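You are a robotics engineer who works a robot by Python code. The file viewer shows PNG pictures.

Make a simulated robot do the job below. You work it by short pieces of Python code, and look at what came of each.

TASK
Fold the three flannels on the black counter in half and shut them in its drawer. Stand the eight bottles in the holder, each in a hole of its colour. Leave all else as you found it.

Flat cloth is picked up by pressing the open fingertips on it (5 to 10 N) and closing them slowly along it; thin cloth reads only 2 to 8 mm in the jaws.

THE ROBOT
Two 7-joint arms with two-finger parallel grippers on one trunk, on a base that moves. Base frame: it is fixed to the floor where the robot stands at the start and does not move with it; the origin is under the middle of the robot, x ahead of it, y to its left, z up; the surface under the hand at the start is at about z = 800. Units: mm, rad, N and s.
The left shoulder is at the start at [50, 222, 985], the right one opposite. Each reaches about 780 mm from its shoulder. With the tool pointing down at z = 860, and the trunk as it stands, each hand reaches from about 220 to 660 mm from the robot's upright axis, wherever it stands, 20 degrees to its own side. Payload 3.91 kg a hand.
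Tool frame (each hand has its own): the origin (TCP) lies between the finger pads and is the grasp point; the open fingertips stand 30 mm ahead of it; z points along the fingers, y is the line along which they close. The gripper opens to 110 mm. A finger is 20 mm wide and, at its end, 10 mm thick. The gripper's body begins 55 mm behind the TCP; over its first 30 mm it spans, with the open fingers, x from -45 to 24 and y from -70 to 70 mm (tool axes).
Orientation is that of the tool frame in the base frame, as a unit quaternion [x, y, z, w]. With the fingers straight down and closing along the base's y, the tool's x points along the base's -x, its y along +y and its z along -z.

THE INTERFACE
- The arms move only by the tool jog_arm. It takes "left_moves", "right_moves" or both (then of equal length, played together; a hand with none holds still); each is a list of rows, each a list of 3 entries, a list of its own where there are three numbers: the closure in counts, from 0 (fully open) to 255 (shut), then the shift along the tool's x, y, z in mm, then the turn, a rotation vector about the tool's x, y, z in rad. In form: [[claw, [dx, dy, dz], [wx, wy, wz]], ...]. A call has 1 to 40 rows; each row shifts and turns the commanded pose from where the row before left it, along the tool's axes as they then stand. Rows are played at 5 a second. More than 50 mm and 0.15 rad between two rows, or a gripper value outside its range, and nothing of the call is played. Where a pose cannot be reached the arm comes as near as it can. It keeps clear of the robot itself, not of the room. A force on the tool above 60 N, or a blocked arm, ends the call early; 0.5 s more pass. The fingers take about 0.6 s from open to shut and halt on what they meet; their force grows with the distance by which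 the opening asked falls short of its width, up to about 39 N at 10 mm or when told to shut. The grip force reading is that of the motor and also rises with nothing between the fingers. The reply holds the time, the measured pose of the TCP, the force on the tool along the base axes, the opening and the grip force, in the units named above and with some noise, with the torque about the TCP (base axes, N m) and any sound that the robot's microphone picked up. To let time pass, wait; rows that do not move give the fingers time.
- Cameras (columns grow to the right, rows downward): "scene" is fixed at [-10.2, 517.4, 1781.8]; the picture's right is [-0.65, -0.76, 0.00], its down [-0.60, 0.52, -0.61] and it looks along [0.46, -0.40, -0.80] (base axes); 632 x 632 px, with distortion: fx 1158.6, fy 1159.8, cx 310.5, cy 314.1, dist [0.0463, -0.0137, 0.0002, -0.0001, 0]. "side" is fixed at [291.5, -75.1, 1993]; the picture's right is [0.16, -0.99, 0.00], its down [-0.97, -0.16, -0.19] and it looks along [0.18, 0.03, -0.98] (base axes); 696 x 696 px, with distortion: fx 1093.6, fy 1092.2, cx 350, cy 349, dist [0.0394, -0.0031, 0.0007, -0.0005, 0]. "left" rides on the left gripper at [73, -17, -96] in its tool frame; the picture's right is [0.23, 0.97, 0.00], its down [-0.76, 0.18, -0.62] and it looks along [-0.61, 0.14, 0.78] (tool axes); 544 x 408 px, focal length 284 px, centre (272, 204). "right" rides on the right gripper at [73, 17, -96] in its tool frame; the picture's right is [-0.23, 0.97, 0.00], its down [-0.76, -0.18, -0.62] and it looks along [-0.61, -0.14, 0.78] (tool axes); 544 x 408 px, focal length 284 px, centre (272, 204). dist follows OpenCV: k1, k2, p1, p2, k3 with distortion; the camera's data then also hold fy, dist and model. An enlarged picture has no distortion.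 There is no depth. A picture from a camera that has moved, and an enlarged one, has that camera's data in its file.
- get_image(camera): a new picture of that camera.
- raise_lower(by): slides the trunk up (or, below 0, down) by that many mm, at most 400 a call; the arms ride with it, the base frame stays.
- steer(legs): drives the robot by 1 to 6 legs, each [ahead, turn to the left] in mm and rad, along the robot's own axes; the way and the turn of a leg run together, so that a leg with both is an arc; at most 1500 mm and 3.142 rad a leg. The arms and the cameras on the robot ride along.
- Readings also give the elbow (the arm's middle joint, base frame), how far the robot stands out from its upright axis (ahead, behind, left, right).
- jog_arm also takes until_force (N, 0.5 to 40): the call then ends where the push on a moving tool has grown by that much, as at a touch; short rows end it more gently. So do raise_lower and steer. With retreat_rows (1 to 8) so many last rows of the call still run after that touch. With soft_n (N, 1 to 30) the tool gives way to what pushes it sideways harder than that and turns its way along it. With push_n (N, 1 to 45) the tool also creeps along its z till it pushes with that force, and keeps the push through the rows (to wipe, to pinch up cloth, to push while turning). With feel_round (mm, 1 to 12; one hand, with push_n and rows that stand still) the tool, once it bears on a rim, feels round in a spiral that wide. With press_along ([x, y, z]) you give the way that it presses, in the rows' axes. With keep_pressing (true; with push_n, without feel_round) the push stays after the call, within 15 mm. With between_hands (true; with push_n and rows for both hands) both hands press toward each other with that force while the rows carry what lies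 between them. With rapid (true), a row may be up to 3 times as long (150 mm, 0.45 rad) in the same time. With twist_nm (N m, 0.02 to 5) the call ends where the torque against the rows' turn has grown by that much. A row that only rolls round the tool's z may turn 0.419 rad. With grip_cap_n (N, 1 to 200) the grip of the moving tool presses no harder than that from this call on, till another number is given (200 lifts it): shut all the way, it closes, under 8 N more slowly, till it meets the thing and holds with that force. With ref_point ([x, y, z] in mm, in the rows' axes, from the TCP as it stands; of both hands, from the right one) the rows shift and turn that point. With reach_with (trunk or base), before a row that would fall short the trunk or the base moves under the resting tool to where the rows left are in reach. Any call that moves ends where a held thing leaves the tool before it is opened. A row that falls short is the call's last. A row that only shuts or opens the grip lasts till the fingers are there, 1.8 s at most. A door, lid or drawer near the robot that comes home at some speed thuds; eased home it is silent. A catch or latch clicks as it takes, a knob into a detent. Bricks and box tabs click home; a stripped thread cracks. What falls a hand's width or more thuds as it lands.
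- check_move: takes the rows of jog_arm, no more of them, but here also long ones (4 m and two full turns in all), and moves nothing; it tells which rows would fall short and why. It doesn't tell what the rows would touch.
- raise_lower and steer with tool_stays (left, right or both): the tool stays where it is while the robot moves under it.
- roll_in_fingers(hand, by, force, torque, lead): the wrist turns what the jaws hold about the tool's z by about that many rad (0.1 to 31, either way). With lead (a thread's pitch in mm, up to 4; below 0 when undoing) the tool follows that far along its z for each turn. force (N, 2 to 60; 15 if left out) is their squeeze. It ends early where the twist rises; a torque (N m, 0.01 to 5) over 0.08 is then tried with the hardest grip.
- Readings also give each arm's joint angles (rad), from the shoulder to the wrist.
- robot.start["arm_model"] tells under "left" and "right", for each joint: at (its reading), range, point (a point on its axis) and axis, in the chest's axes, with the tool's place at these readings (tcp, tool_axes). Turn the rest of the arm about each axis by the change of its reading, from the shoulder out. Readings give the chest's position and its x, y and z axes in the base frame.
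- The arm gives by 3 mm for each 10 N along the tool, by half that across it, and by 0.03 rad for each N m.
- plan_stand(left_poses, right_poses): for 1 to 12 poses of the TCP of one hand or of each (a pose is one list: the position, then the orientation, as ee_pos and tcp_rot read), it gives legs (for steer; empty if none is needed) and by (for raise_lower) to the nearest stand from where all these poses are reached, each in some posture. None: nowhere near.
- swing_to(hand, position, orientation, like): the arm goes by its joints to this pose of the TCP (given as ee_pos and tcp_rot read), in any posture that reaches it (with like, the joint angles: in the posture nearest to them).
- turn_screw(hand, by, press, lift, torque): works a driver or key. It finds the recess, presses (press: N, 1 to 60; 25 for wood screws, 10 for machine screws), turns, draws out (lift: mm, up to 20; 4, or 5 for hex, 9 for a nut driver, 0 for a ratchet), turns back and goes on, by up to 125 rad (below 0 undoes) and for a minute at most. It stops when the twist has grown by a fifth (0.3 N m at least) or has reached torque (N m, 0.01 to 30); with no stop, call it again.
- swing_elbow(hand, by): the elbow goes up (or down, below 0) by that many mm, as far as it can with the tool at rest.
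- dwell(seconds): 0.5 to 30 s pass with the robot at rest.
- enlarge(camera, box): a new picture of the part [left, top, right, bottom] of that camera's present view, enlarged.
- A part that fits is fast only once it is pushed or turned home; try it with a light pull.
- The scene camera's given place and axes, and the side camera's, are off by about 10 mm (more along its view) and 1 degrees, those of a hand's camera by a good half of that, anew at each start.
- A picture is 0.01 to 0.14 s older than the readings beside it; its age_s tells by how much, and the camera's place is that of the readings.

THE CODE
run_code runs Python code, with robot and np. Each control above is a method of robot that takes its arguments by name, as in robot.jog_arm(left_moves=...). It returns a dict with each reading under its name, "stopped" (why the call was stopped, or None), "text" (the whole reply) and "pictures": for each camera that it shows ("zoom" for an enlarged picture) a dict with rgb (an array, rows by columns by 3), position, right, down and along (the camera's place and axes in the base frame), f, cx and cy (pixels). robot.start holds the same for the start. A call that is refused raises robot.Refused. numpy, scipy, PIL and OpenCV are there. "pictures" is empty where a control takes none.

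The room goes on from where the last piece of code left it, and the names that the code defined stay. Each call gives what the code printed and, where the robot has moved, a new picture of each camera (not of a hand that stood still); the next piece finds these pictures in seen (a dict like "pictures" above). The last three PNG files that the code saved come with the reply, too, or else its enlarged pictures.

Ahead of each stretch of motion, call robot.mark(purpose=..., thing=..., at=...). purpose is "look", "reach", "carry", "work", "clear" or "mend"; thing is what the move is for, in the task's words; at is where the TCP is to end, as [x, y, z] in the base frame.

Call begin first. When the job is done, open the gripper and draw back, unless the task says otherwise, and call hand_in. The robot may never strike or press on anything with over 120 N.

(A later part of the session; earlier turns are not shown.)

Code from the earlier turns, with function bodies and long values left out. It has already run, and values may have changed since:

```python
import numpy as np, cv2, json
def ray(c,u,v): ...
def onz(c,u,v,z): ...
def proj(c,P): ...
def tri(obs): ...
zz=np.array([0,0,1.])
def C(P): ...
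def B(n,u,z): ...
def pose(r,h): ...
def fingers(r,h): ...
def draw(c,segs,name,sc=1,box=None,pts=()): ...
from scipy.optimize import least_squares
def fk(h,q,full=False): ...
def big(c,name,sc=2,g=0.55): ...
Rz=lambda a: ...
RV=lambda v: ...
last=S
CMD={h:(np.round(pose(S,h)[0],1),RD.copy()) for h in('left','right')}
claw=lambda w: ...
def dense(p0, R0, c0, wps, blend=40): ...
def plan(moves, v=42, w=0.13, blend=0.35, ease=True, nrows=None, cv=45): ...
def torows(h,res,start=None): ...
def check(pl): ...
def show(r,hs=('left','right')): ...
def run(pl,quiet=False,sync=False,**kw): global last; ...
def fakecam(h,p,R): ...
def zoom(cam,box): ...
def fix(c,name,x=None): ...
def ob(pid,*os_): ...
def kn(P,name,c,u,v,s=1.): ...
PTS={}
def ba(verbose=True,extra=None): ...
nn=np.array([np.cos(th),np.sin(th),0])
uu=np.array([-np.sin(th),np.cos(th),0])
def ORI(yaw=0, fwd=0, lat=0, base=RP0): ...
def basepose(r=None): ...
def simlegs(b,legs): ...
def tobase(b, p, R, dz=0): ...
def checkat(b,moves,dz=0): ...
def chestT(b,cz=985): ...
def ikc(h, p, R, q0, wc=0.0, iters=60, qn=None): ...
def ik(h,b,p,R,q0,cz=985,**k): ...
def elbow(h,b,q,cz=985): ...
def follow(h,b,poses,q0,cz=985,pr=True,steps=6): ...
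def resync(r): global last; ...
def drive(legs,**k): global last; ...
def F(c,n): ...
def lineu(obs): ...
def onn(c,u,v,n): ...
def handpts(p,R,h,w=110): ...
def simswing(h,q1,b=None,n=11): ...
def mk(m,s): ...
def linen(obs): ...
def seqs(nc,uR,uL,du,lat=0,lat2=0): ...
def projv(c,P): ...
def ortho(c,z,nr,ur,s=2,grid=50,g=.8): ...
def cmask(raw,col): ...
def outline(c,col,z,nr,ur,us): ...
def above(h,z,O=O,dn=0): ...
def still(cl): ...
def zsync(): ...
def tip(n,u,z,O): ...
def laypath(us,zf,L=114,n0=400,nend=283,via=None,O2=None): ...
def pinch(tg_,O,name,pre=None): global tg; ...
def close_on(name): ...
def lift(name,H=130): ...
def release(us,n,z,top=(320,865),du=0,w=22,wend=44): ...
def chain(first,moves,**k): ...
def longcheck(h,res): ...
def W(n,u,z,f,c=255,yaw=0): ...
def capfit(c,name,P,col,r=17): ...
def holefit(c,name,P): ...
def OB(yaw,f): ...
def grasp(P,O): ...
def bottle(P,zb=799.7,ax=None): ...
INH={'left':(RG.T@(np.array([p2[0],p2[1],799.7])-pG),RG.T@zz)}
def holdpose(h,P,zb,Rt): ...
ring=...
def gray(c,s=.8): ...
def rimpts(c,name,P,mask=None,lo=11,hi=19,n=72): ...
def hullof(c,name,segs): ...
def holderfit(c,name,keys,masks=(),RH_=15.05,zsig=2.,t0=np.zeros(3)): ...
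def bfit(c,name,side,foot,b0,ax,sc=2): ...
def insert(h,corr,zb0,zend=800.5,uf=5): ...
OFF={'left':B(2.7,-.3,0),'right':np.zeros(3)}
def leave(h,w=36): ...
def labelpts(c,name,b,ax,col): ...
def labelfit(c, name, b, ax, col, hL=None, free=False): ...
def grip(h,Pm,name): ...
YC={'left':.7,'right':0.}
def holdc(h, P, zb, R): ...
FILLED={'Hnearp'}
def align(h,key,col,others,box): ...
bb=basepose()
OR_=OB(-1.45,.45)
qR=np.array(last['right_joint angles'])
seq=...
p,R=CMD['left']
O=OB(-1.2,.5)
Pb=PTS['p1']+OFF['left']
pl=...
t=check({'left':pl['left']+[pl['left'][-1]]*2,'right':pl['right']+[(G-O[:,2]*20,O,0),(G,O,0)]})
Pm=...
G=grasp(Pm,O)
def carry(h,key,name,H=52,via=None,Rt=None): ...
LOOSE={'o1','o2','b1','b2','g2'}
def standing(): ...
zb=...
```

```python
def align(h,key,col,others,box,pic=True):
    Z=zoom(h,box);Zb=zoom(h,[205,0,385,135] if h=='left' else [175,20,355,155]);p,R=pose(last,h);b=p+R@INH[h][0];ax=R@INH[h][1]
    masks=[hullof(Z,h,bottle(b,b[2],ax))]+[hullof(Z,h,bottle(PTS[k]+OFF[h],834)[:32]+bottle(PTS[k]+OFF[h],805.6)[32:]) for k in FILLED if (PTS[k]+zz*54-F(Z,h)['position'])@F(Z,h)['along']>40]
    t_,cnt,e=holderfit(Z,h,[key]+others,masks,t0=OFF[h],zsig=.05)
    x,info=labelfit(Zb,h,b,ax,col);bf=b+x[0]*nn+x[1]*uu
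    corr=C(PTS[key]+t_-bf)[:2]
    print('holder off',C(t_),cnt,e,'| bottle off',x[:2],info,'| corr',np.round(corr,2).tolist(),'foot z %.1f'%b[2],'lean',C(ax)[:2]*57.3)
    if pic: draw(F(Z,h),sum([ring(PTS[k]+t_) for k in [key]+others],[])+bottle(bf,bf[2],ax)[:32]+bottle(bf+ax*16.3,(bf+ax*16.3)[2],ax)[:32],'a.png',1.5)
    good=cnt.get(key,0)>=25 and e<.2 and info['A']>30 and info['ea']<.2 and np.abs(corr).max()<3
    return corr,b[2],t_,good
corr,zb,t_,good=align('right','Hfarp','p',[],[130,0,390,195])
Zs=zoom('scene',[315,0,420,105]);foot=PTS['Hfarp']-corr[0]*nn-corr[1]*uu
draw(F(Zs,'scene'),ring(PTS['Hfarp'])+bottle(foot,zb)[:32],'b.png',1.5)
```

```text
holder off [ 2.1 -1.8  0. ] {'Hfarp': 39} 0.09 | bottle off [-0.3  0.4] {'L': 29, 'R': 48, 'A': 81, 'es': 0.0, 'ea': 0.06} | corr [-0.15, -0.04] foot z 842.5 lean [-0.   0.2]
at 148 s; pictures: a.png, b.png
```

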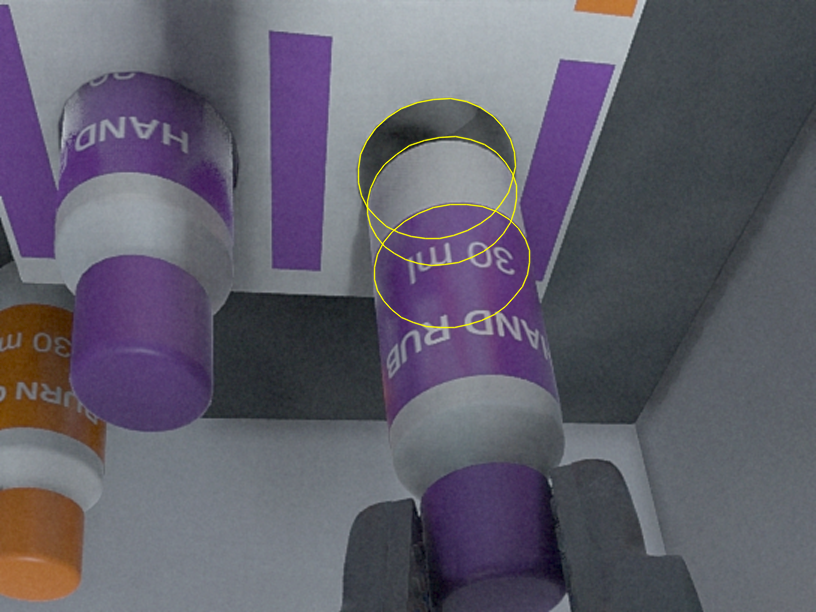

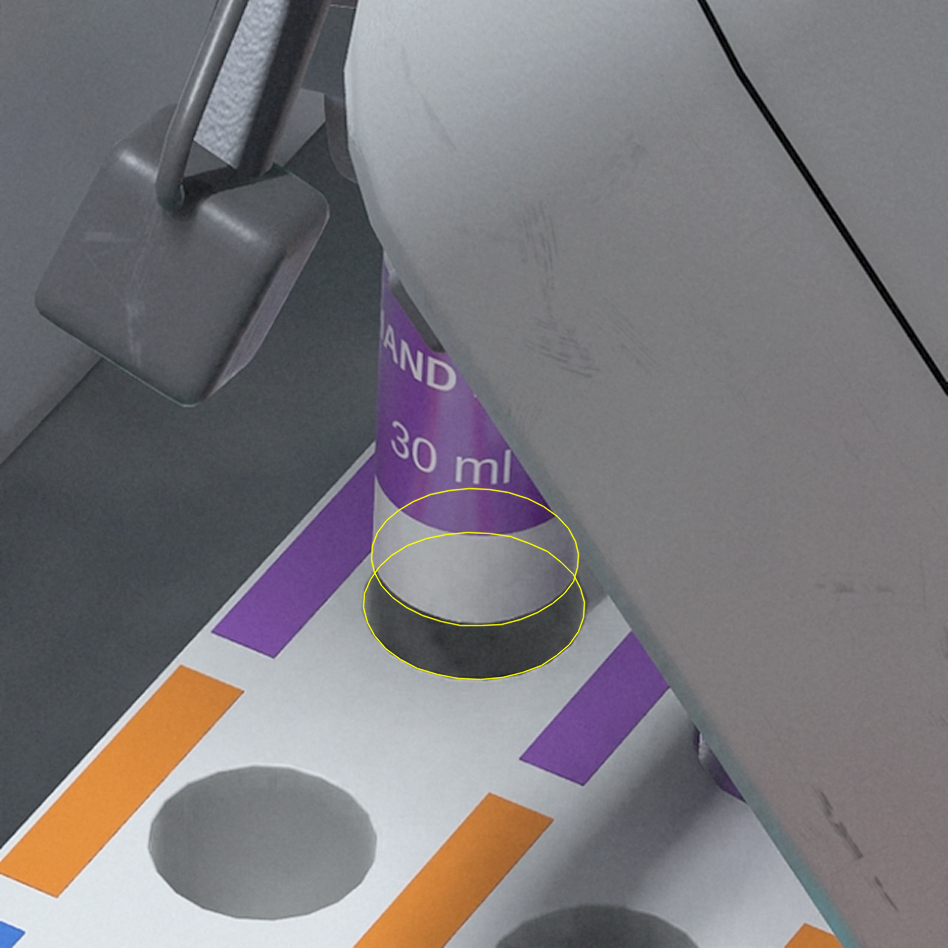

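```python
def seat(h,corr,zb,key):
    r=insert(h,corr,zb,zend=803.5);p,R=pose(r,h);z=(p+R@INH[h][0])[2]
    if z<808: FILLED.add(key);return True
    print('NOT DOWN',z);return False
def nextb(k,O,name,prev):
    h='right';p,R=CMD[h];pm=pose(last,h)[0];p=np.array([p[0],p[1],max(p[2],pm[2])])
    Pb=PTS[k]+OFF[h];G=grasp(Pb,O);up=p-R[:,2]*14+zz*34;ab=G-O[:,2]*14+zz*38
    first={h:[(p,R,claw(36))]}
    pl=chain(first,{h:[(up,R,claw(36)),(ab,O,claw(38)),(G,O,claw(38))]},v=32,blend=.35)
    worst=(99,None)
    for i in range(2,len(pl[h])):
        for s in(.25,.5,.75,1):
            q=pl[h][i-1][0]*(1-s)+pl[h][i][0]*s;Q=pl[h][i][1]
            for l in[(x,y,z) for x in(-10,10) for y in(-29,-19,19,29) for z in(30,10)]:
                w=q+Q@l
                for kk,(P,top) in standing().items():
                    if w[2]<top+4:
                        d=np.linalg.norm((w-P)[:2])-10.5
                        if d<worst[0]: worst=(round(d,1),kk)
    t=check(pl);print(len(pl[h]),t[:200],'finger clearance',worst)
    if not t.startswith('every') or worst[0]<3.5: return None
    robot.mark(purpose='clear',thing=prev,at=up.tolist());run(first,quiet=True)
    robot.mark(purpose='reach',thing=name,at=G.tolist());r=run({h:pl[h][1:]})
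    Zg=zoom(h,[170,20,410,220]);p,R=pose(r,h)
    x,info=labelfit(Zg,h,np.array([Pb[0],Pb[1],799.7]),zz,k[0]);Pm=Pb+x[0]*nn+x[1]*uu
    print('bottle off',x[:2],info,'side offset %.1f'%((Pm-p)@R[:,1]))
    draw(F(Zg,h),bottle(Pm),'b.png',1.3)
    return Pm if not r['stopped'] and abs((Pm-p)@R[:,1])<2.5 and info['A']>20 else None
OFF['right']=B(2.2,-1.9,0)
if good and seat('right',corr,zb,'Hfarp'):
    Pm=nextb('o1',OB(-1.25,.45),'orange bottle','purple bottle');print(Pm)
```

```text
t 149.9 stopped None base [189.8, 38.7, -0.326] out [670.0, 290.0, 580.0, 300.0] chest [190.3, 39.2, 1064.4]
right C [ 662.5 -462.1  901.7] err [ 0.5 -0.   2.7] rerr 0.004 F [-3.  -0.6  0.9] w 19.8 gf 10.3 q [1.684, 0.089, -1.805, 0.902, -1.843, 1.381, -1.7] el [ 342.6 -405.6 1093. ]
   right joints allow a turn about the tool's z of [4.887, -1.222]
foot [ 666.8 -472.9  805.7]
9 every row is in reach finger clearance (np.float64(9.5), 'o1')
t 152.6 stopped None base [189.7, 38.7, -0.326] out [650.0, 290.0, 580.0, 400.0] chest [190.4, 39.1, 1064.4]
right C [ 577.8 -532.9  895.6] err [-0.3  0.1  0.4] rerr 0.006 F [-1.1 -0.6 -0.8] w 38.8 gf 0.0 q [1.712, 0.445, -1.81, 1.241, -1.847, 1.382, -1.667] el [ 265.1 -478.1 1099. ]
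   right joints allow a turn about the tool's z of [5.061, -1.222]
bottle off [-0.4  0.4] {'L': 29, 'R': 30, 'A': 52, 'es': 0.22, 'ea': 0.09} side offset -0.1
[ 713.8 -349.3  872.6]
at 153 s; pictures: scene, right, side, b.png
```

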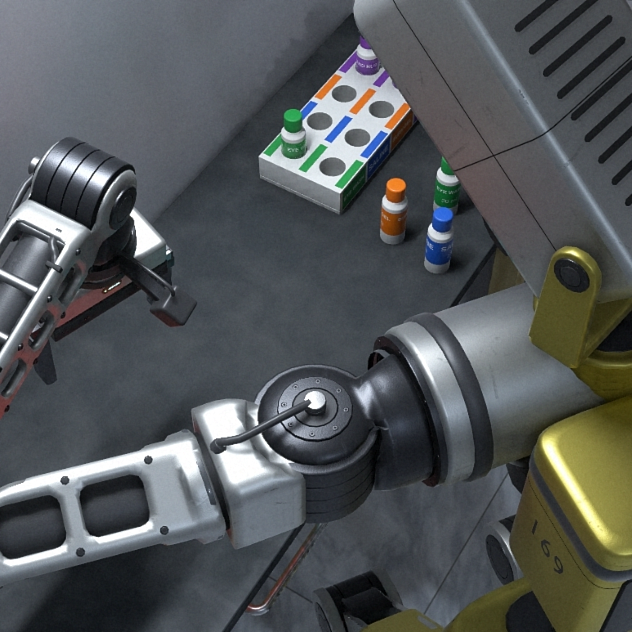

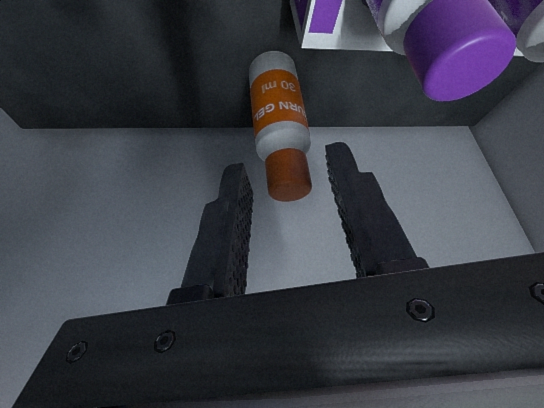

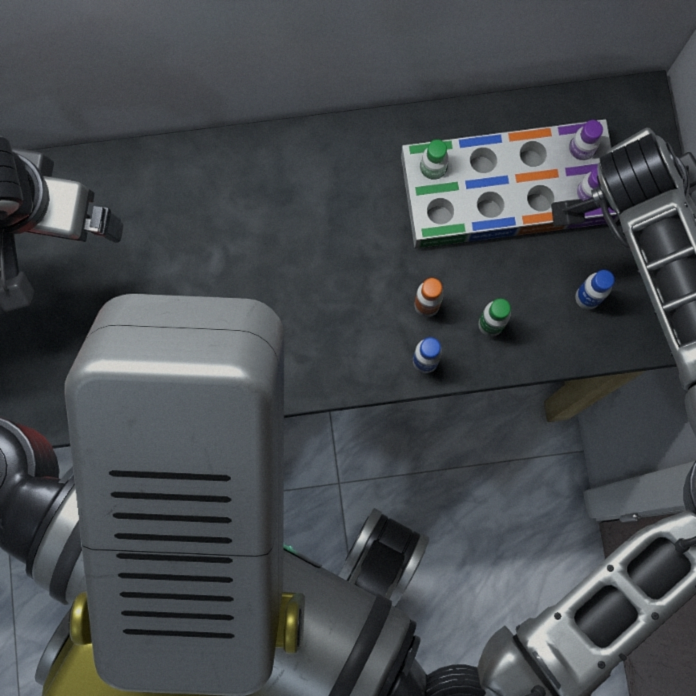

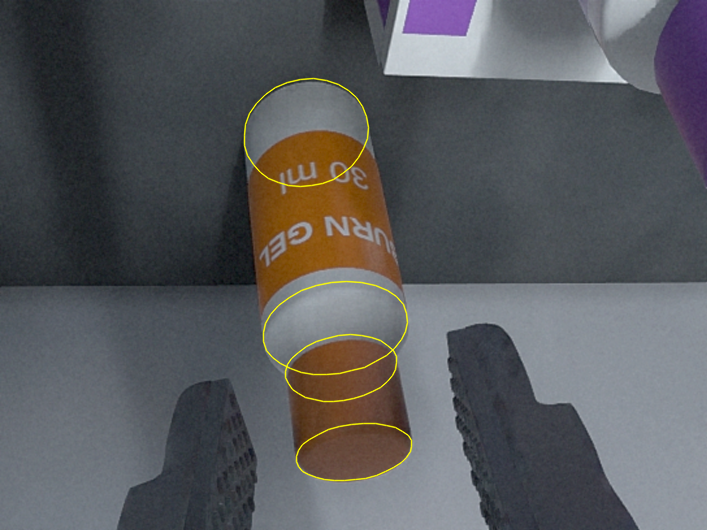

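```python
print(last['t'],FILLED,LOOSE,C(Pm))
YC['right']=-.15
if last['right_gripper_width']>30 and grip('right',Pm,'orange bottle'):
    LOOSE.discard('o1')
    if carry('right','Hnearo','orange bottle',via=(560,-455)):
        corr,zb,t_,good=align('right','Hnearo','o',['Hfaro'],[200,0,460,195]);print(good)
```

```text
152.6 {'Hfarg', 'Hnearp', 'Hfarp'} {'o1', 'b2', 'b1', 'o2', 'g2'} [ 580.9 -542.3  872.6]
w 19.8 gf 10.2 in hand [33.3 -0.1 91. ]
10 every row is in reach clearance (np.float64(18.2), 'Hnearp')
t 157.1 stopped None base [189.7, 38.7, -0.326] out [600.0, 290.0, 580.0, 330.0] chest [190.4, 39.2, 1064.0]
right C [ 611.4 -406.8  939.4] err [0.2 0.4 1. ] rerr 0.004 F [-1.6  1.5 -0.7] w 19.8 gf 10.0 q [1.803, 0.209, -1.773, 1.292, -1.761, 1.545, -1.436] el [ 315.4 -429.7 1128. ]
   right joints allow a turn about the tool's z of [4.538, -1.571]
holder off [ 1.5 -0.8  0.7] {'Hnearo': 38, 'Hfaro': 72} 0.09 | bottle off [-0.2 -0.1] {'L': 0, 'R': 44, 'A': 79, 'es': -0.02, 'ea': 0.08} | corr [-0.46, 0.78] foot z 843.0 lean [0.1 0. ]
True
at 157 s; pictures: scene, right, side, a.png
```

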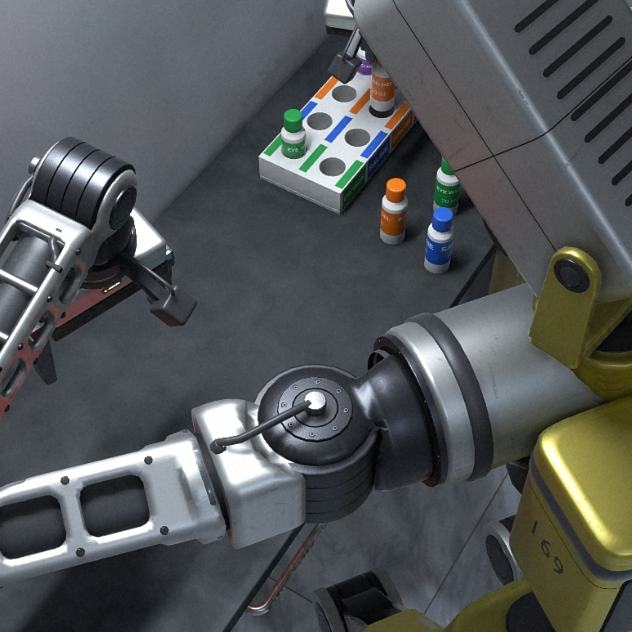

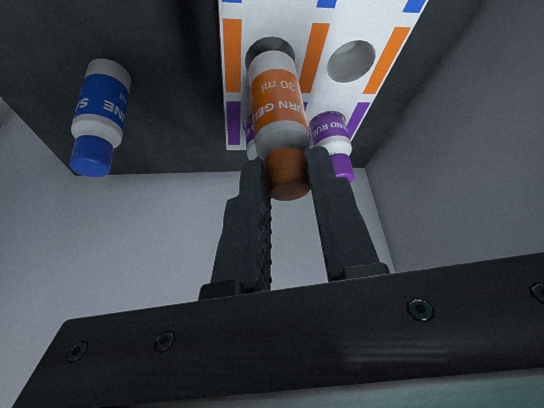

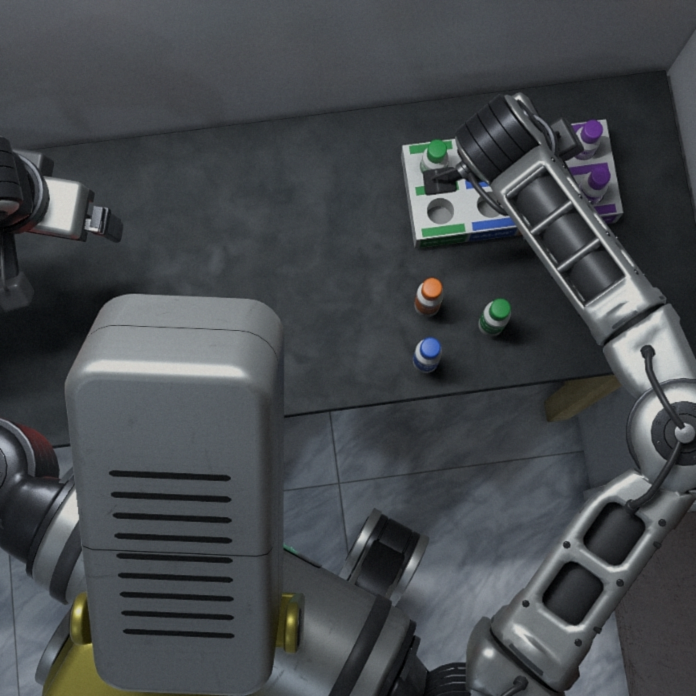

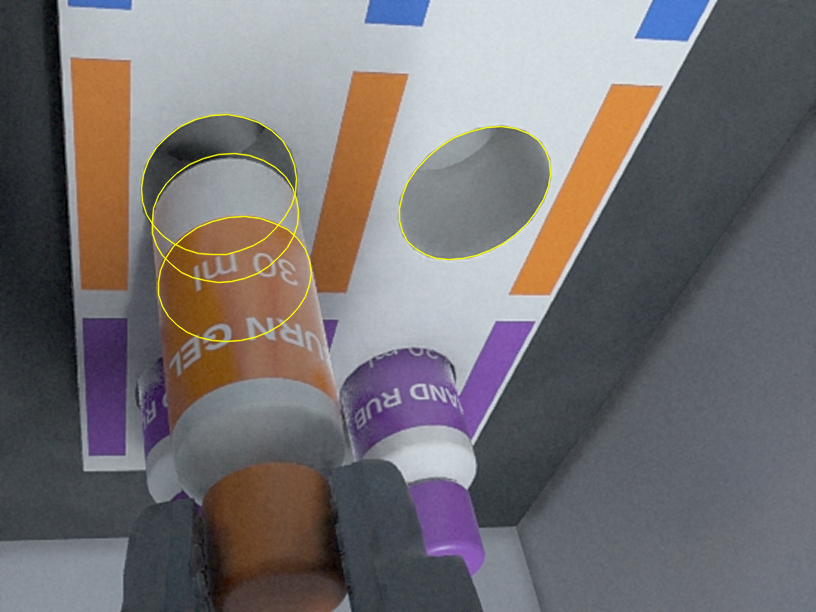

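```python
def holderfit(c,name,keys,masks=(),RH_=15.05,zsig=None,t0=np.zeros(3)):
    cc=F(c,name);t=np.array([t0[0],t0[1]],float)
    for it in range(3):
        D=[]
        for k in keys:
            px=rimpts(c,name,PTS[k]+np.r_[t,0],lo=11 if it==0 else 13,hi=19 if it==0 else 17)
            for mk_ in masks: px=px[[cv2.pointPolygonTest(mk_,(float(a),float(b)),True)<-5 for a,b in px]] if len(px) else px
            if len(px)>5: D.append((k,np.array([ray(cc,a,b)[1] for a,b in px])))
        def res(t):
            out=[]
            for k,d in D:
                P=PTS[k]+np.r_[t,0];X=cc['position']+d*((P[2]-cc['position'][2])/d[:,2])[:,None]
                out+=list((np.linalg.norm(X[:,:2]-P[:2],axis=1)-RH_)/.25)
            return np.array(out)
        t=least_squares(res,t,loss='cauchy').x
    return np.r_[t,0],{k:len(d) for k,d in D},round(float(np.median(abs(res(t)*.25))),2)
corr,zb,t_,good=align('right','Hnearo','o',[],[200,0,460,195],pic=False)
if good and seat('right',corr,zb,'Hnearo'):
    OFF['right']=B(1.8,-1.3,0)
    Pm=nextb('o2',OB(-1.25,.45),'orange bottle','orange bottle');print(Pm)
```

```text
holder off [ 1.7 -1.3  0. ] {'Hnearo': 40} 0.09 | bottle off [-0.2 -0.1] {'L': 0, 'R': 45, 'A': 78, 'es': -0.02, 'ea': 0.07} | corr [-0.28, 0.32] foot z 843.0 lean [0.1 0. ]
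t 159.5 stopped None base [189.7, 38.7, -0.326] out [600.0, 290.0, 580.0, 330.0] chest [190.1, 39.2, 1064.1]
right C [ 611.1 -406.8  902. ] err [0.2 0.  3.1] rerr 0.006 F [-2.3 -0.4  3.3] w 19.8 gf 10.4 q [1.744, 0.209, -1.808, 1.306, -1.806, 1.491, -1.396] el [ 317.7 -432.5 1110. ]
   right joints allow a turn about the tool's z of [4.538, -1.571]
foot [ 614.4 -416.4  805.6]
11 every row is in reach finger clearance (np.float64(9.5), 'o2')
t 162.7 stopped None base [189.8, 38.7, -0.326] out [440.0, 290.0, 580.0, 310.0] chest [190.4, 39.1, 1064.0]
right C [ 515.3 -268.5  895.5] err [-0.4 -0.   0.3] rerr 0.002 F [-2.1 -0.2 -0.3] w 35.7 gf 0.1 q [1.789, 0.162, -1.772, 1.845, -1.747, 1.656, -0.845] el [ 325.6 -420.2 1124. ]
   right joints allow a turn about the tool's z of [3.84, -2.094]
bottle off [-1.3  0.6] {'L': 18, 'R': 25, 'A': 54, 'es': -0.33, 'ea': 0.06} side offset -0.7
[ 576.1 -114.6  872.6]
at 163 s; pictures: scene, right, side, b.png
```

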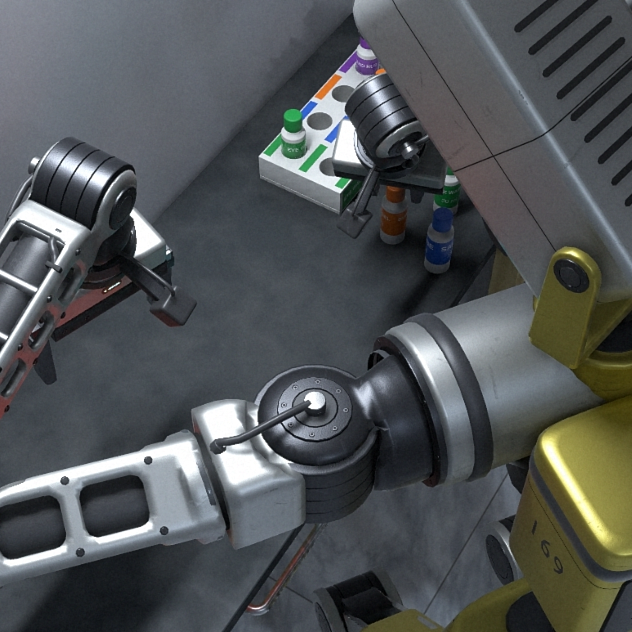

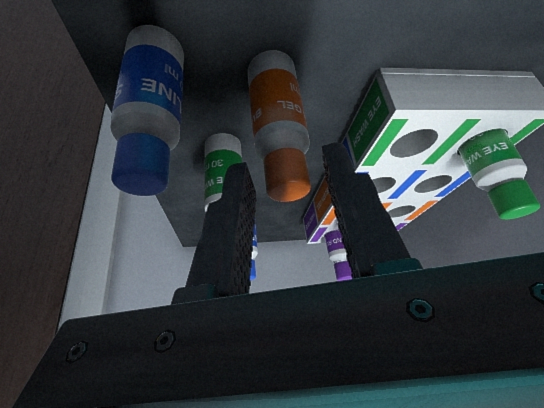

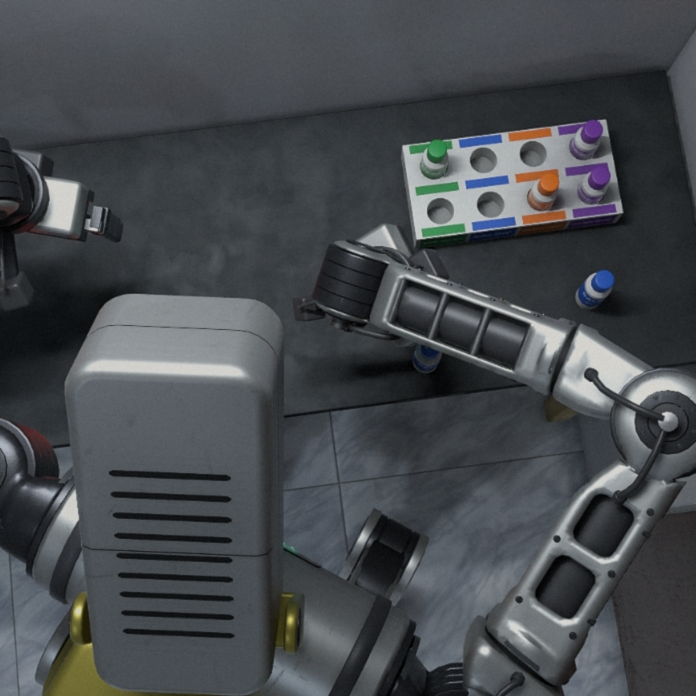

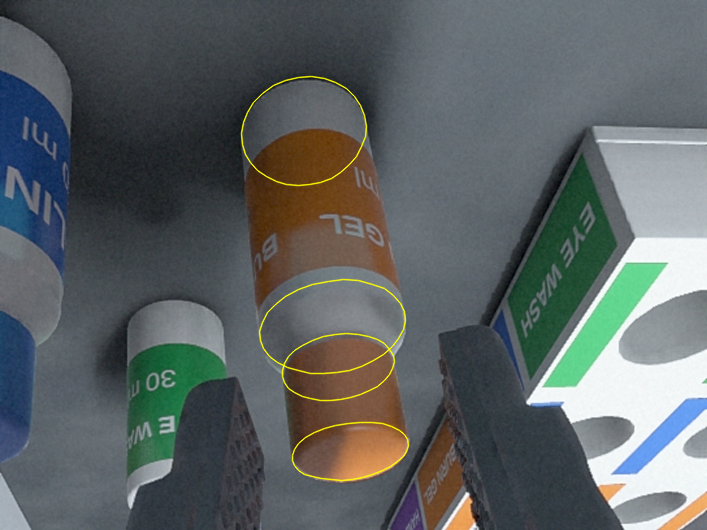

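```python
def doit(k,key,name,via=None,Rt=None):
    if not grip('right',Pm,name): return False
    LOOSE.discard(k)
    if not carry('right',key,name,via=via,Rt=Rt): return False
    corr,zb,t_,good=align('right',key,k[0],[],[190,0,390,150])
    if not good: print('alignment unsure');return False
    OFF['right']=t_
    return seat('right',corr,zb,key)
okk=doit('o2','Hfaro','orange bottle',via=(643,-357));print(okk)
```

```text
w 19.8 gf 10.9 in hand [33.5 -0.1 91. ]
12 every row is in reach clearance (np.float64(20.2), 'Hnearo')
t 167.0 stopped None base [189.7, 38.7, -0.326] out [640.0, 290.0, 580.0, 290.0] chest [190.4, 39.1, 1064.0]
right C [ 663.2 -407.7  939.1] err [ 0.3 -0.6  0.6] rerr 0.002 F [-1.  -0.8 -0.1] w 19.8 gf 10.6 q [1.754, 0.012, -1.761, 0.916, -1.763, 1.513, -1.607] el [ 354.1 -385.  1115. ]
   right joints allow a turn about the tool's z of [4.712, -1.396]
holder off [ 1.8 -1.4  0. ] {'Hfaro': 40} 0.06 | bottle off [-0.6  0.1] {'L': 44, 'R': 5, 'A': 81, 'es': -0.01, 'ea': 0.06} | corr [0.41, 0.43] foot z 842.6 lean [ 0. -0.]
t 169.9 stopped stopped in row 10 (right hand): the force on the tool changed by as much as was asked; the commanded pose now lies on the row's line, as far along as the tool got base [189.8, 38.7, -0.326] out [640.0, 290.0, 580.0, 290.0] chest [190.3, 39.1, 1064.0]
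right C [ 663.6 -407.3  902.2] err [0. 0. 0.] rerr 0.000 F [-2.8  0.8  1.3] w 19.8 gf 10.3 q [1.696, 0.014, -1.791, 0.93, -1.794, 1.461, -1.569] el [ 355.4 -387.5 1097. ]
   right joints allow a turn about the tool's z of [4.712, -1.396]
   stopped in row 10 (right hand) the force on the tool changed by as much as was asked; the commanded pose now lies on the row's line, as far along as the tool got
foot [ 666.5 -416.2  805.7]
True
at 170 s; pictures: scene, right, side, a.png
```

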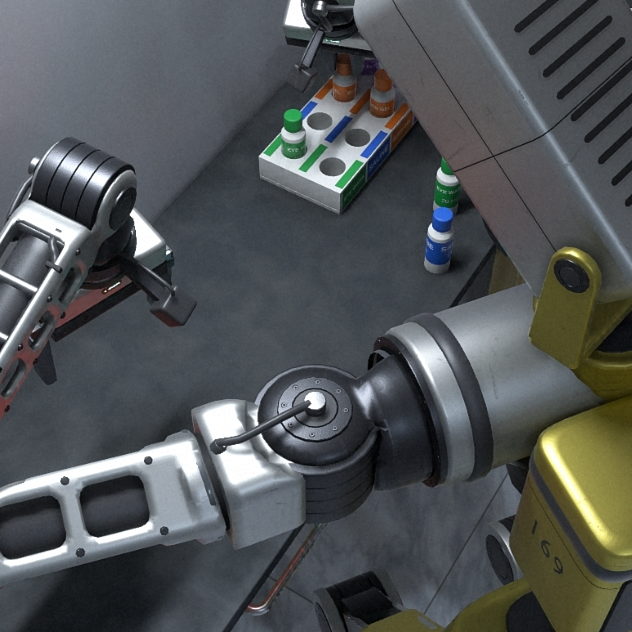

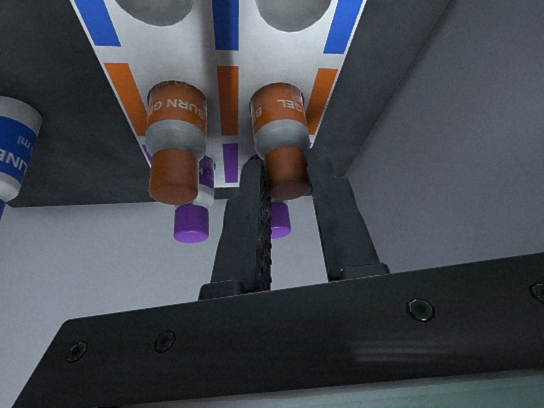

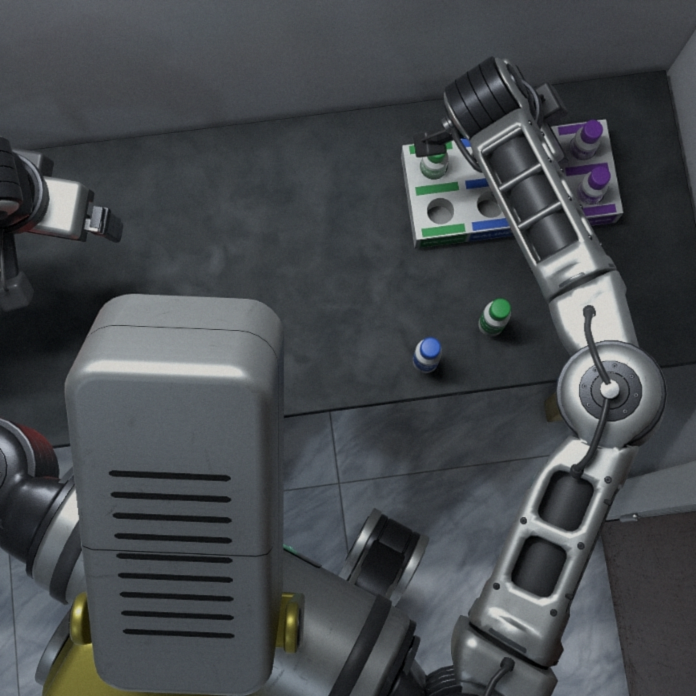

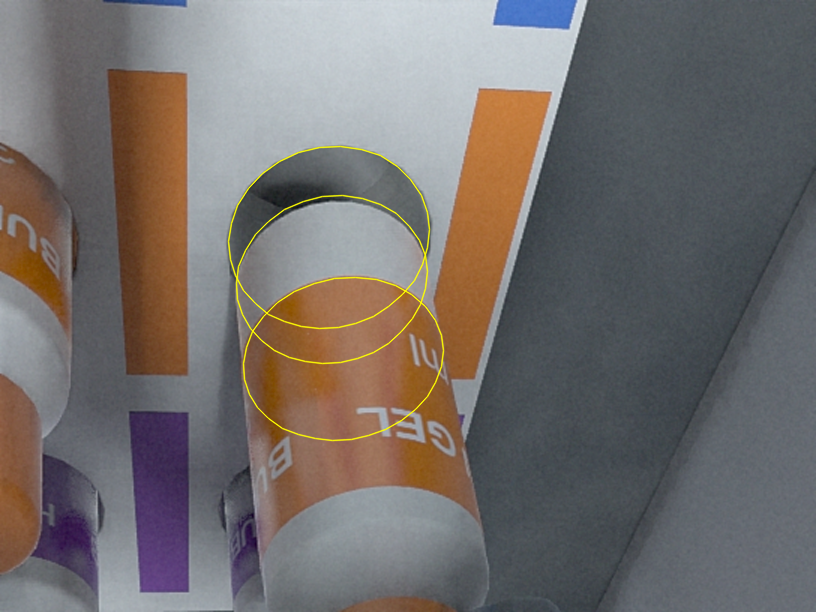

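```python
OFF['right']=B(1.2,-1.2,0)
Pm=nextb('b1',OB(-1.6,.45),'blue bottle','orange bottle');print(Pm)
if Pm is not None:
    OFF['right']=B(1.7,-1.2,0)
    okk=doit('b1','Hfarb','blue bottle',via=(572,-366),Rt=Rz(.3)@CMD['right'][1]);print(okk)
```

```text
11 every row is in reach finger clearance (np.float64(9.5), 'b1')
t 172.6 stopped None base [189.7, 38.7, -0.326] out [550.0, 290.0, 580.0, 420.0] chest [190.3, 39.1, 1064.0]
right C [ 503.1 -446.9  895.2] err [-0.1  0.   0. ] rerr 0.004 F [-2.2 -0.4 -0.3] w 35.7 gf 0.1 q [1.77, 0.506, -1.827, 1.674, -1.798, 1.635, -1.009] el [ 246.9 -486.2 1112. ]
   right joints allow a turn about the tool's z of [4.189, -1.92]
bottle off [-1.   0.3] {'L': 23, 'R': 31, 'A': 53, 'es': 0.2, 'ea': 0.18} side offset -1.0
[ 613.3 -290.5  872.6]
w 19.9 gf 9.9 in hand [32.6 -0.1 90.1]
12 every row is in reach clearance (np.float64(24.7), 'Hnearo')
t 176.8 stopped None base [189.7, 38.7, -0.326] out [610.0, 290.0, 580.0, 290.0] chest [190.4, 39.1, 1064.0]
right C [ 663.1 -350.1  936.5] err [-0.   0.5 -0.8] rerr 0.003 F [-2.1  0.5 -0.6] w 19.9 gf 9.8 q [1.758, -0.08, -1.747, 0.949, -1.758, 1.583, -1.442] el [ 367.7 -361.  1115. ]
   right joints allow a turn about the tool's z of [4.538, -1.571]
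holder off [ 1.4 -1.1  0. ] {'Hfarb': 23} 0.06 | bottle off [-0.3 -0.2] {'L': 27, 'R': 11, 'A': 80, 'es': -0.1, 'ea': 0.04} | corr [0.3, -0.26] foot z 841.2 lean [ 0.2 -0. ]
alignment unsure
False
at 177 s; pictures: scene, right, side, b.png, a.png
```

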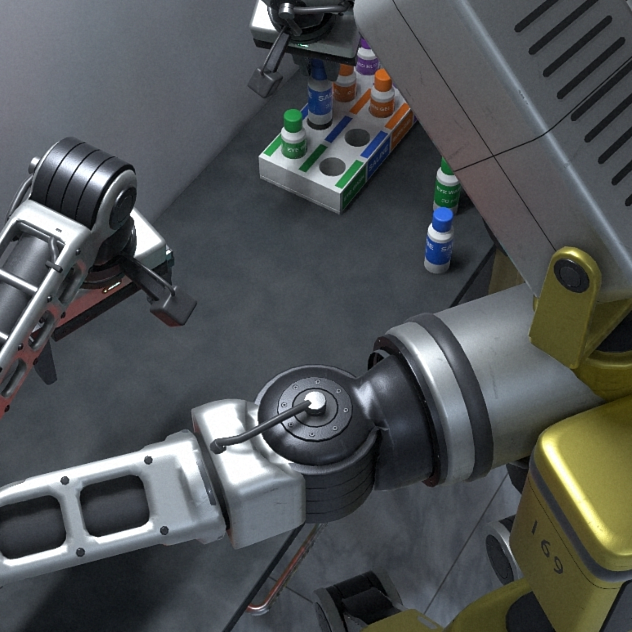

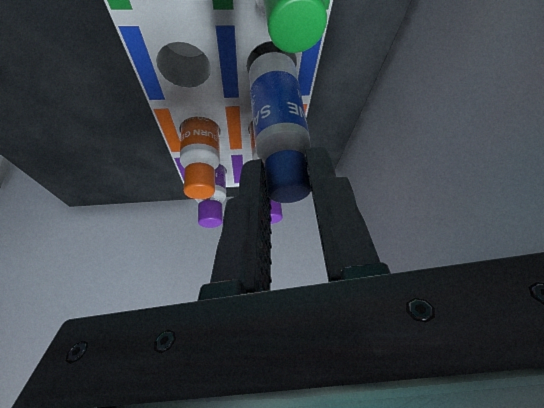

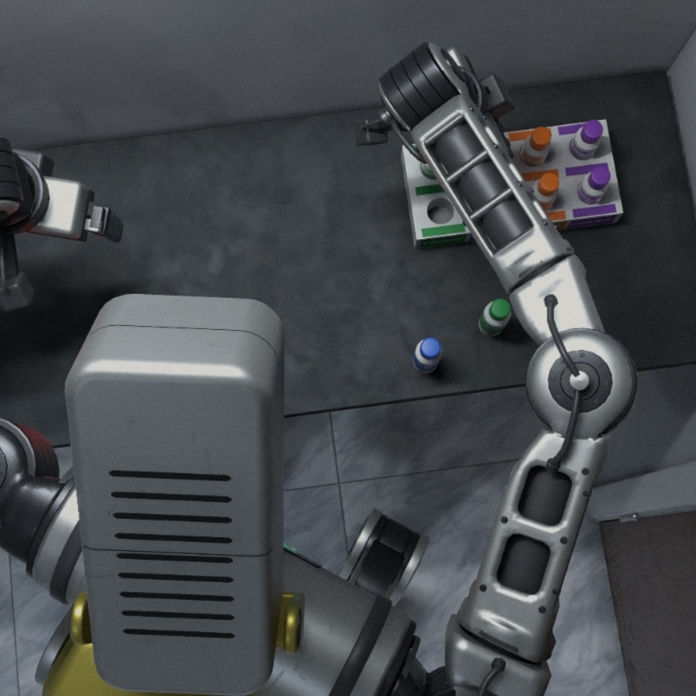

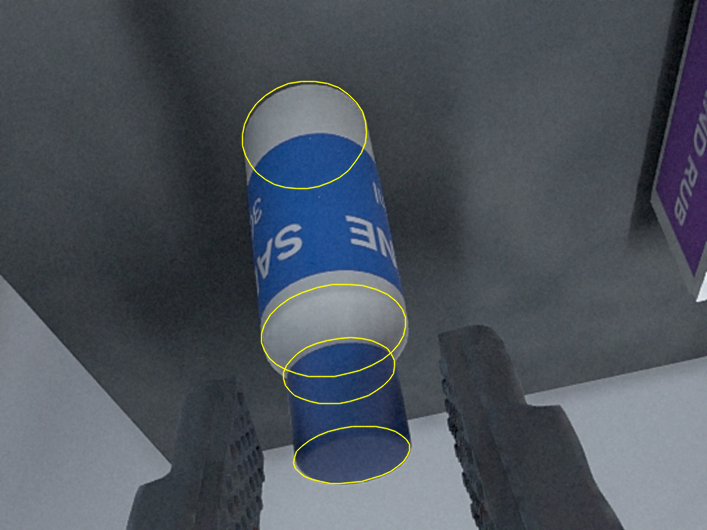

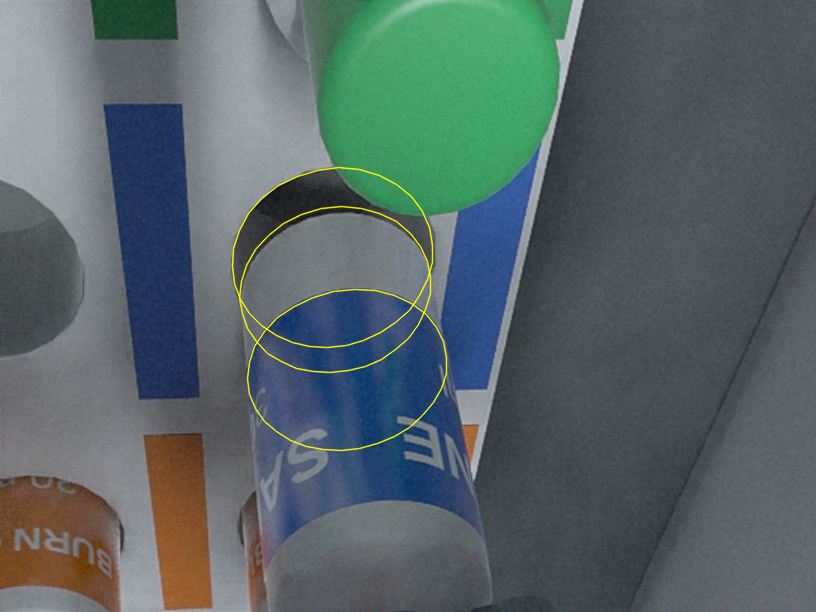

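```python
corr,zb,t_,good=align('right','Hfarb','b',['Hnearb'],[140,0,360,165],pic=False)
if np.abs(corr).max()<1.2 and seat('right',corr,zb,'Hfarb'):
    OFF['right']=B(0,-.6,0)
    Pm=nextb('b2',OB(-1.3,.45),'blue bottle','blue bottle');print(Pm)
    if Pm is not None:
        OFF['right']=B(1.3,-1.,0)
        okk=doit('b2','Hnearb','blue bottle');print(okk)
```

```text
holder off [ 1.2 -1.2  0. ] {'Hfarb': 22, 'Hnearb': 67} 0.15 | bottle off [-0.3 -0.2] {'L': 37, 'R': 9, 'A': 79, 'es': -0.14, 'ea': 0.06} | corr [0.19, -0.3] foot z 841.2 lean [ 0.2 -0. ]
t 179.1 stopped None base [189.8, 38.7, -0.326] out [610.0, 290.0, 580.0, 290.0] chest [190.2, 39.2, 1064.1]
right C [ 663.9 -350.9  900.9] err [ 0.5 -0.1  1.3] rerr 0.006 F [-1.7 -0.3  2.8] w 19.9 gf 8.8 q [1.698, -0.08, -1.78, 0.958, -1.789, 1.531, -1.41] el [ 369.3 -362.5 1097. ]
   right joints allow a turn about the tool's z of [4.538, -1.571]
foot [ 666.5 -360.7  805.6]
13 every row is in reach finger clearance (np.float64(9.5), 'b2')
t 182.6 stopped None base [189.7, 38.7, -0.326] out [400.0, 290.0, 580.0, 330.0] chest [190.4, 39.1, 1063.3]
right C [ 451.8 -256.6  895. ] err [ 0.1  0.2 -0.2] rerr 0.004 F [-1.2  0.4  0.1] w 35.9 gf 0.0 q [1.861, 0.211, -1.803, 2.089, -1.663, 1.658, -0.614] el [ 311.6 -428.5 1143. ]
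   right joints allow a turn about the tool's z of [3.665, -2.269]
bottle off [0.4 0.3] {'L': 20, 'R': 27, 'A': 53, 'es': -0.02, 'ea': 0.05} side offset 0.4
[ 512.8 -122.2  872.7]
w 19.9 gf 10.6 in hand [32.4 -0.1 90.3]
11 every row is in reach clearance (np.float64(23.5), 'g2')
t 186.7 stopped None base [189.7, 38.7, -0.326] out [570.0, 290.0, 580.0, 300.0] chest [190.4, 39.1, 1063.3]
right C [ 611.7 -350.1  937. ] err [ 0.4 -0.2 -0.4] rerr 0.005 F [-2.9  0.1 -1.4] w 19.8 gf 10.4 q [1.827, 0.098, -1.787, 1.311, -1.705, 1.592, -1.272] el [ 335.9 -403.5 1135. ]
   right joints allow a turn about the tool's z of [4.363, -1.745]
holder off [ 1.4 -1.3  0. ] {'Hnearb': 39} 0.1 | bottle off [ 0.5 -0.2] {'L': 29, 'R': 35, 'A': 78, 'es': -0.41, 'ea': 0.06} | corr [-0.47, 0.01] foot z 841.6 lean [ 0.2 -0. ]
t 189.0 stopped None base [189.8, 38.7, -0.326] out [560.0, 290.0, 580.0, 300.0] chest [190.2, 39.2, 1063.4]
right C [ 610.8 -349.3  900.9] err [-0.1  0.5  1.6] rerr 0.004 F [-2.   0.3  2.2] w 19.9 gf 10.5 q [1.77, 0.096, -1.826, 1.33, -1.751, 1.543, -1.229] el [ 338.5 -405.4 1117. ]
   right joints allow a turn about the tool's z of [4.538, -1.745]
foot [ 613.3 -359.6  805.5]
True
at 189 s; pictures: scene, right, side, b.png, a.png
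```

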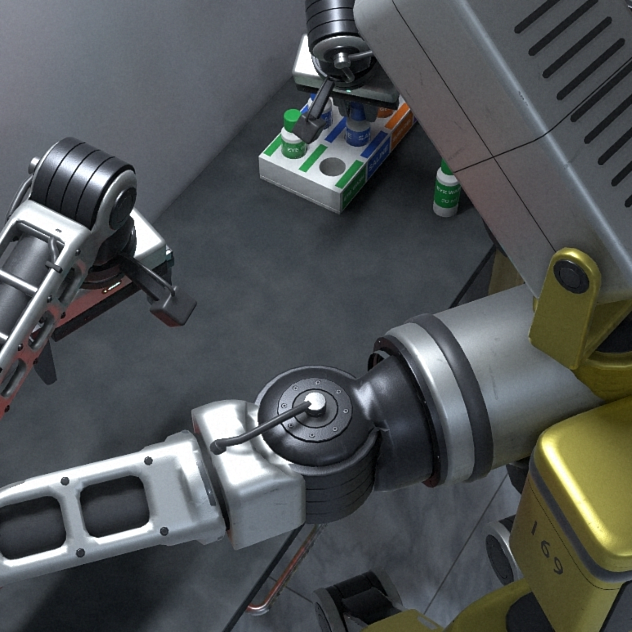

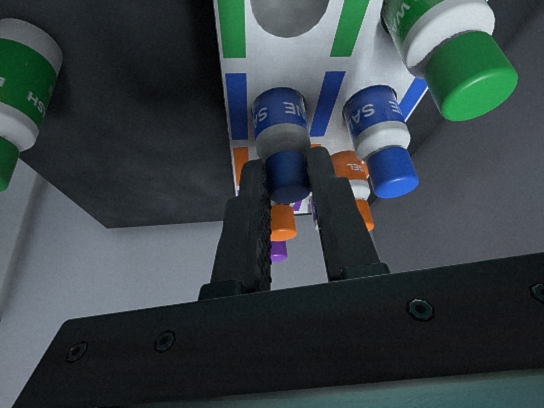

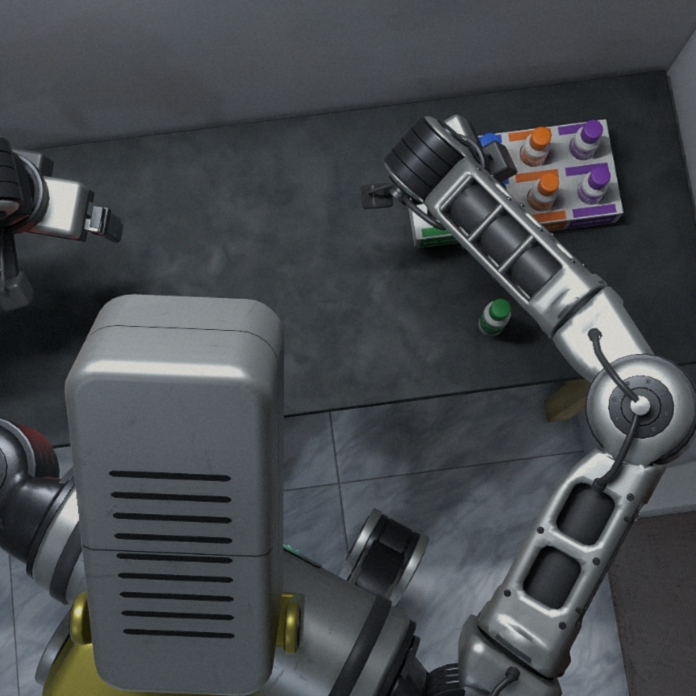

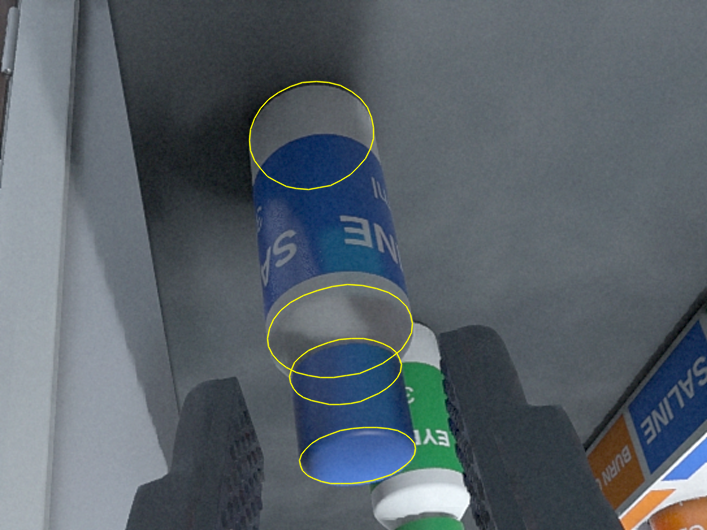

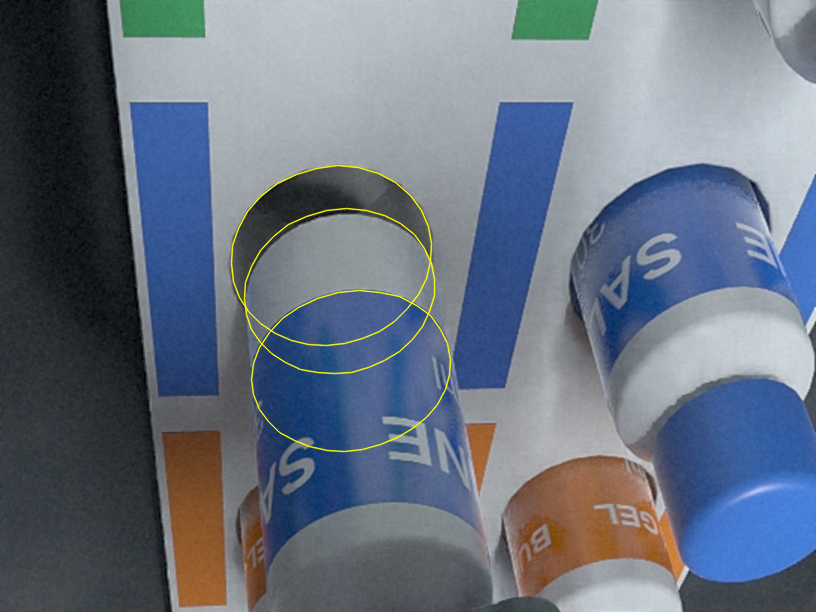

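```python
OFF['right']=B(.4,-.7,0)
Pm=nextb('g2',OB(-1.3,.45),'green bottle','blue bottle');print(Pm)
if Pm is not None:
    OFF['right']=B(1.1,-1.1,0)
    okk=doit('g2','Hnearg','green bottle');print(okk)
```

```text
10 every row is in reach finger clearance (np.float64(9.5), 'g2')
t 191.9 stopped None base [189.7, 38.7, -0.326] out [460.0, 290.0, 580.0, 380.0] chest [190.4, 39.1, 1064.0]
right C [ 483.5 -334.6  894.7] err [ 0.   0.5 -0.5] rerr 0.003 F [-1.9  1.1 -0.3] w 38.8 gf 0.0 q [1.838, 0.387, -1.843, 1.97, -1.759, 1.6, -0.894] el [ 274.5 -464.3 1133. ]
   right joints allow a turn about the tool's z of [4.014, -2.094]
bottle off [ 0.1 -0.2] {'L': 30, 'R': 23, 'A': 54, 'es': -0.15, 'ea': 0.08} side offset -0.1
[ 565.9 -188.3  872.6]
w 20.1 gf 9.9 in hand [31.4 -0.1 90.1]
9 every row is in reach clearance (np.float64(23.7), 'Hfarg')
t 195.6 stopped None base [189.7, 38.7, -0.326] out [530.0, 290.0, 580.0, 290.0] chest [190.4, 39.1, 1064.0]
right C [ 611.  -293.2  936.4] err [ 0.   0.5 -0.4] rerr 0.004 F [-0.9 -0.5 -1.6] w 19.9 gf 11.4 q [1.831, -0.009, -1.766, 1.326, -1.679, 1.63, -1.157] el [ 353.3 -377.5 1137. ]
   right joints allow a turn about the tool's z of [4.189, -1.745]
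holder off [ 1.3 -1.   0. ] {'Hnearg': 39} 0.1 | bottle off [ 0.2 -0.1] {'L': 0, 'R': 28, 'A': 80, 'es': -0.12, 'ea': 0.08} | corr [-0.02, -0.58] foot z 841.6 lean [-0.  -0.2]
t 198.5 stopped stopped in row 10 (right hand): the force on the tool changed by as much as was asked; the commanded pose now lies on the row's line, as far along as the tool got base [189.7, 38.7, -0.326] out [530.0, 290.0, 580.0, 290.0] chest [190.3, 39.1, 1064.0]
right C [ 610.5 -293.3  900.4] err [0. 0. 0.] rerr 0.000 F [-1.2  0.1 -0.1] w 19.9 gf 11.1 q [1.772, -0.012, -1.808, 1.34, -1.723, 1.581, -1.121] el [ 357.1 -378.6 1119. ]
   right joints allow a turn about the tool's z of [4.189, -1.745]
   stopped in row 10 (right hand) the force on the tool changed by as much as was asked; the commanded pose now lies on the row's line, as far along as the tool got
foot [ 613.  -303.8  805.6]
True
at 199 s; pictures: scene, right, side, b.png, a.png
```

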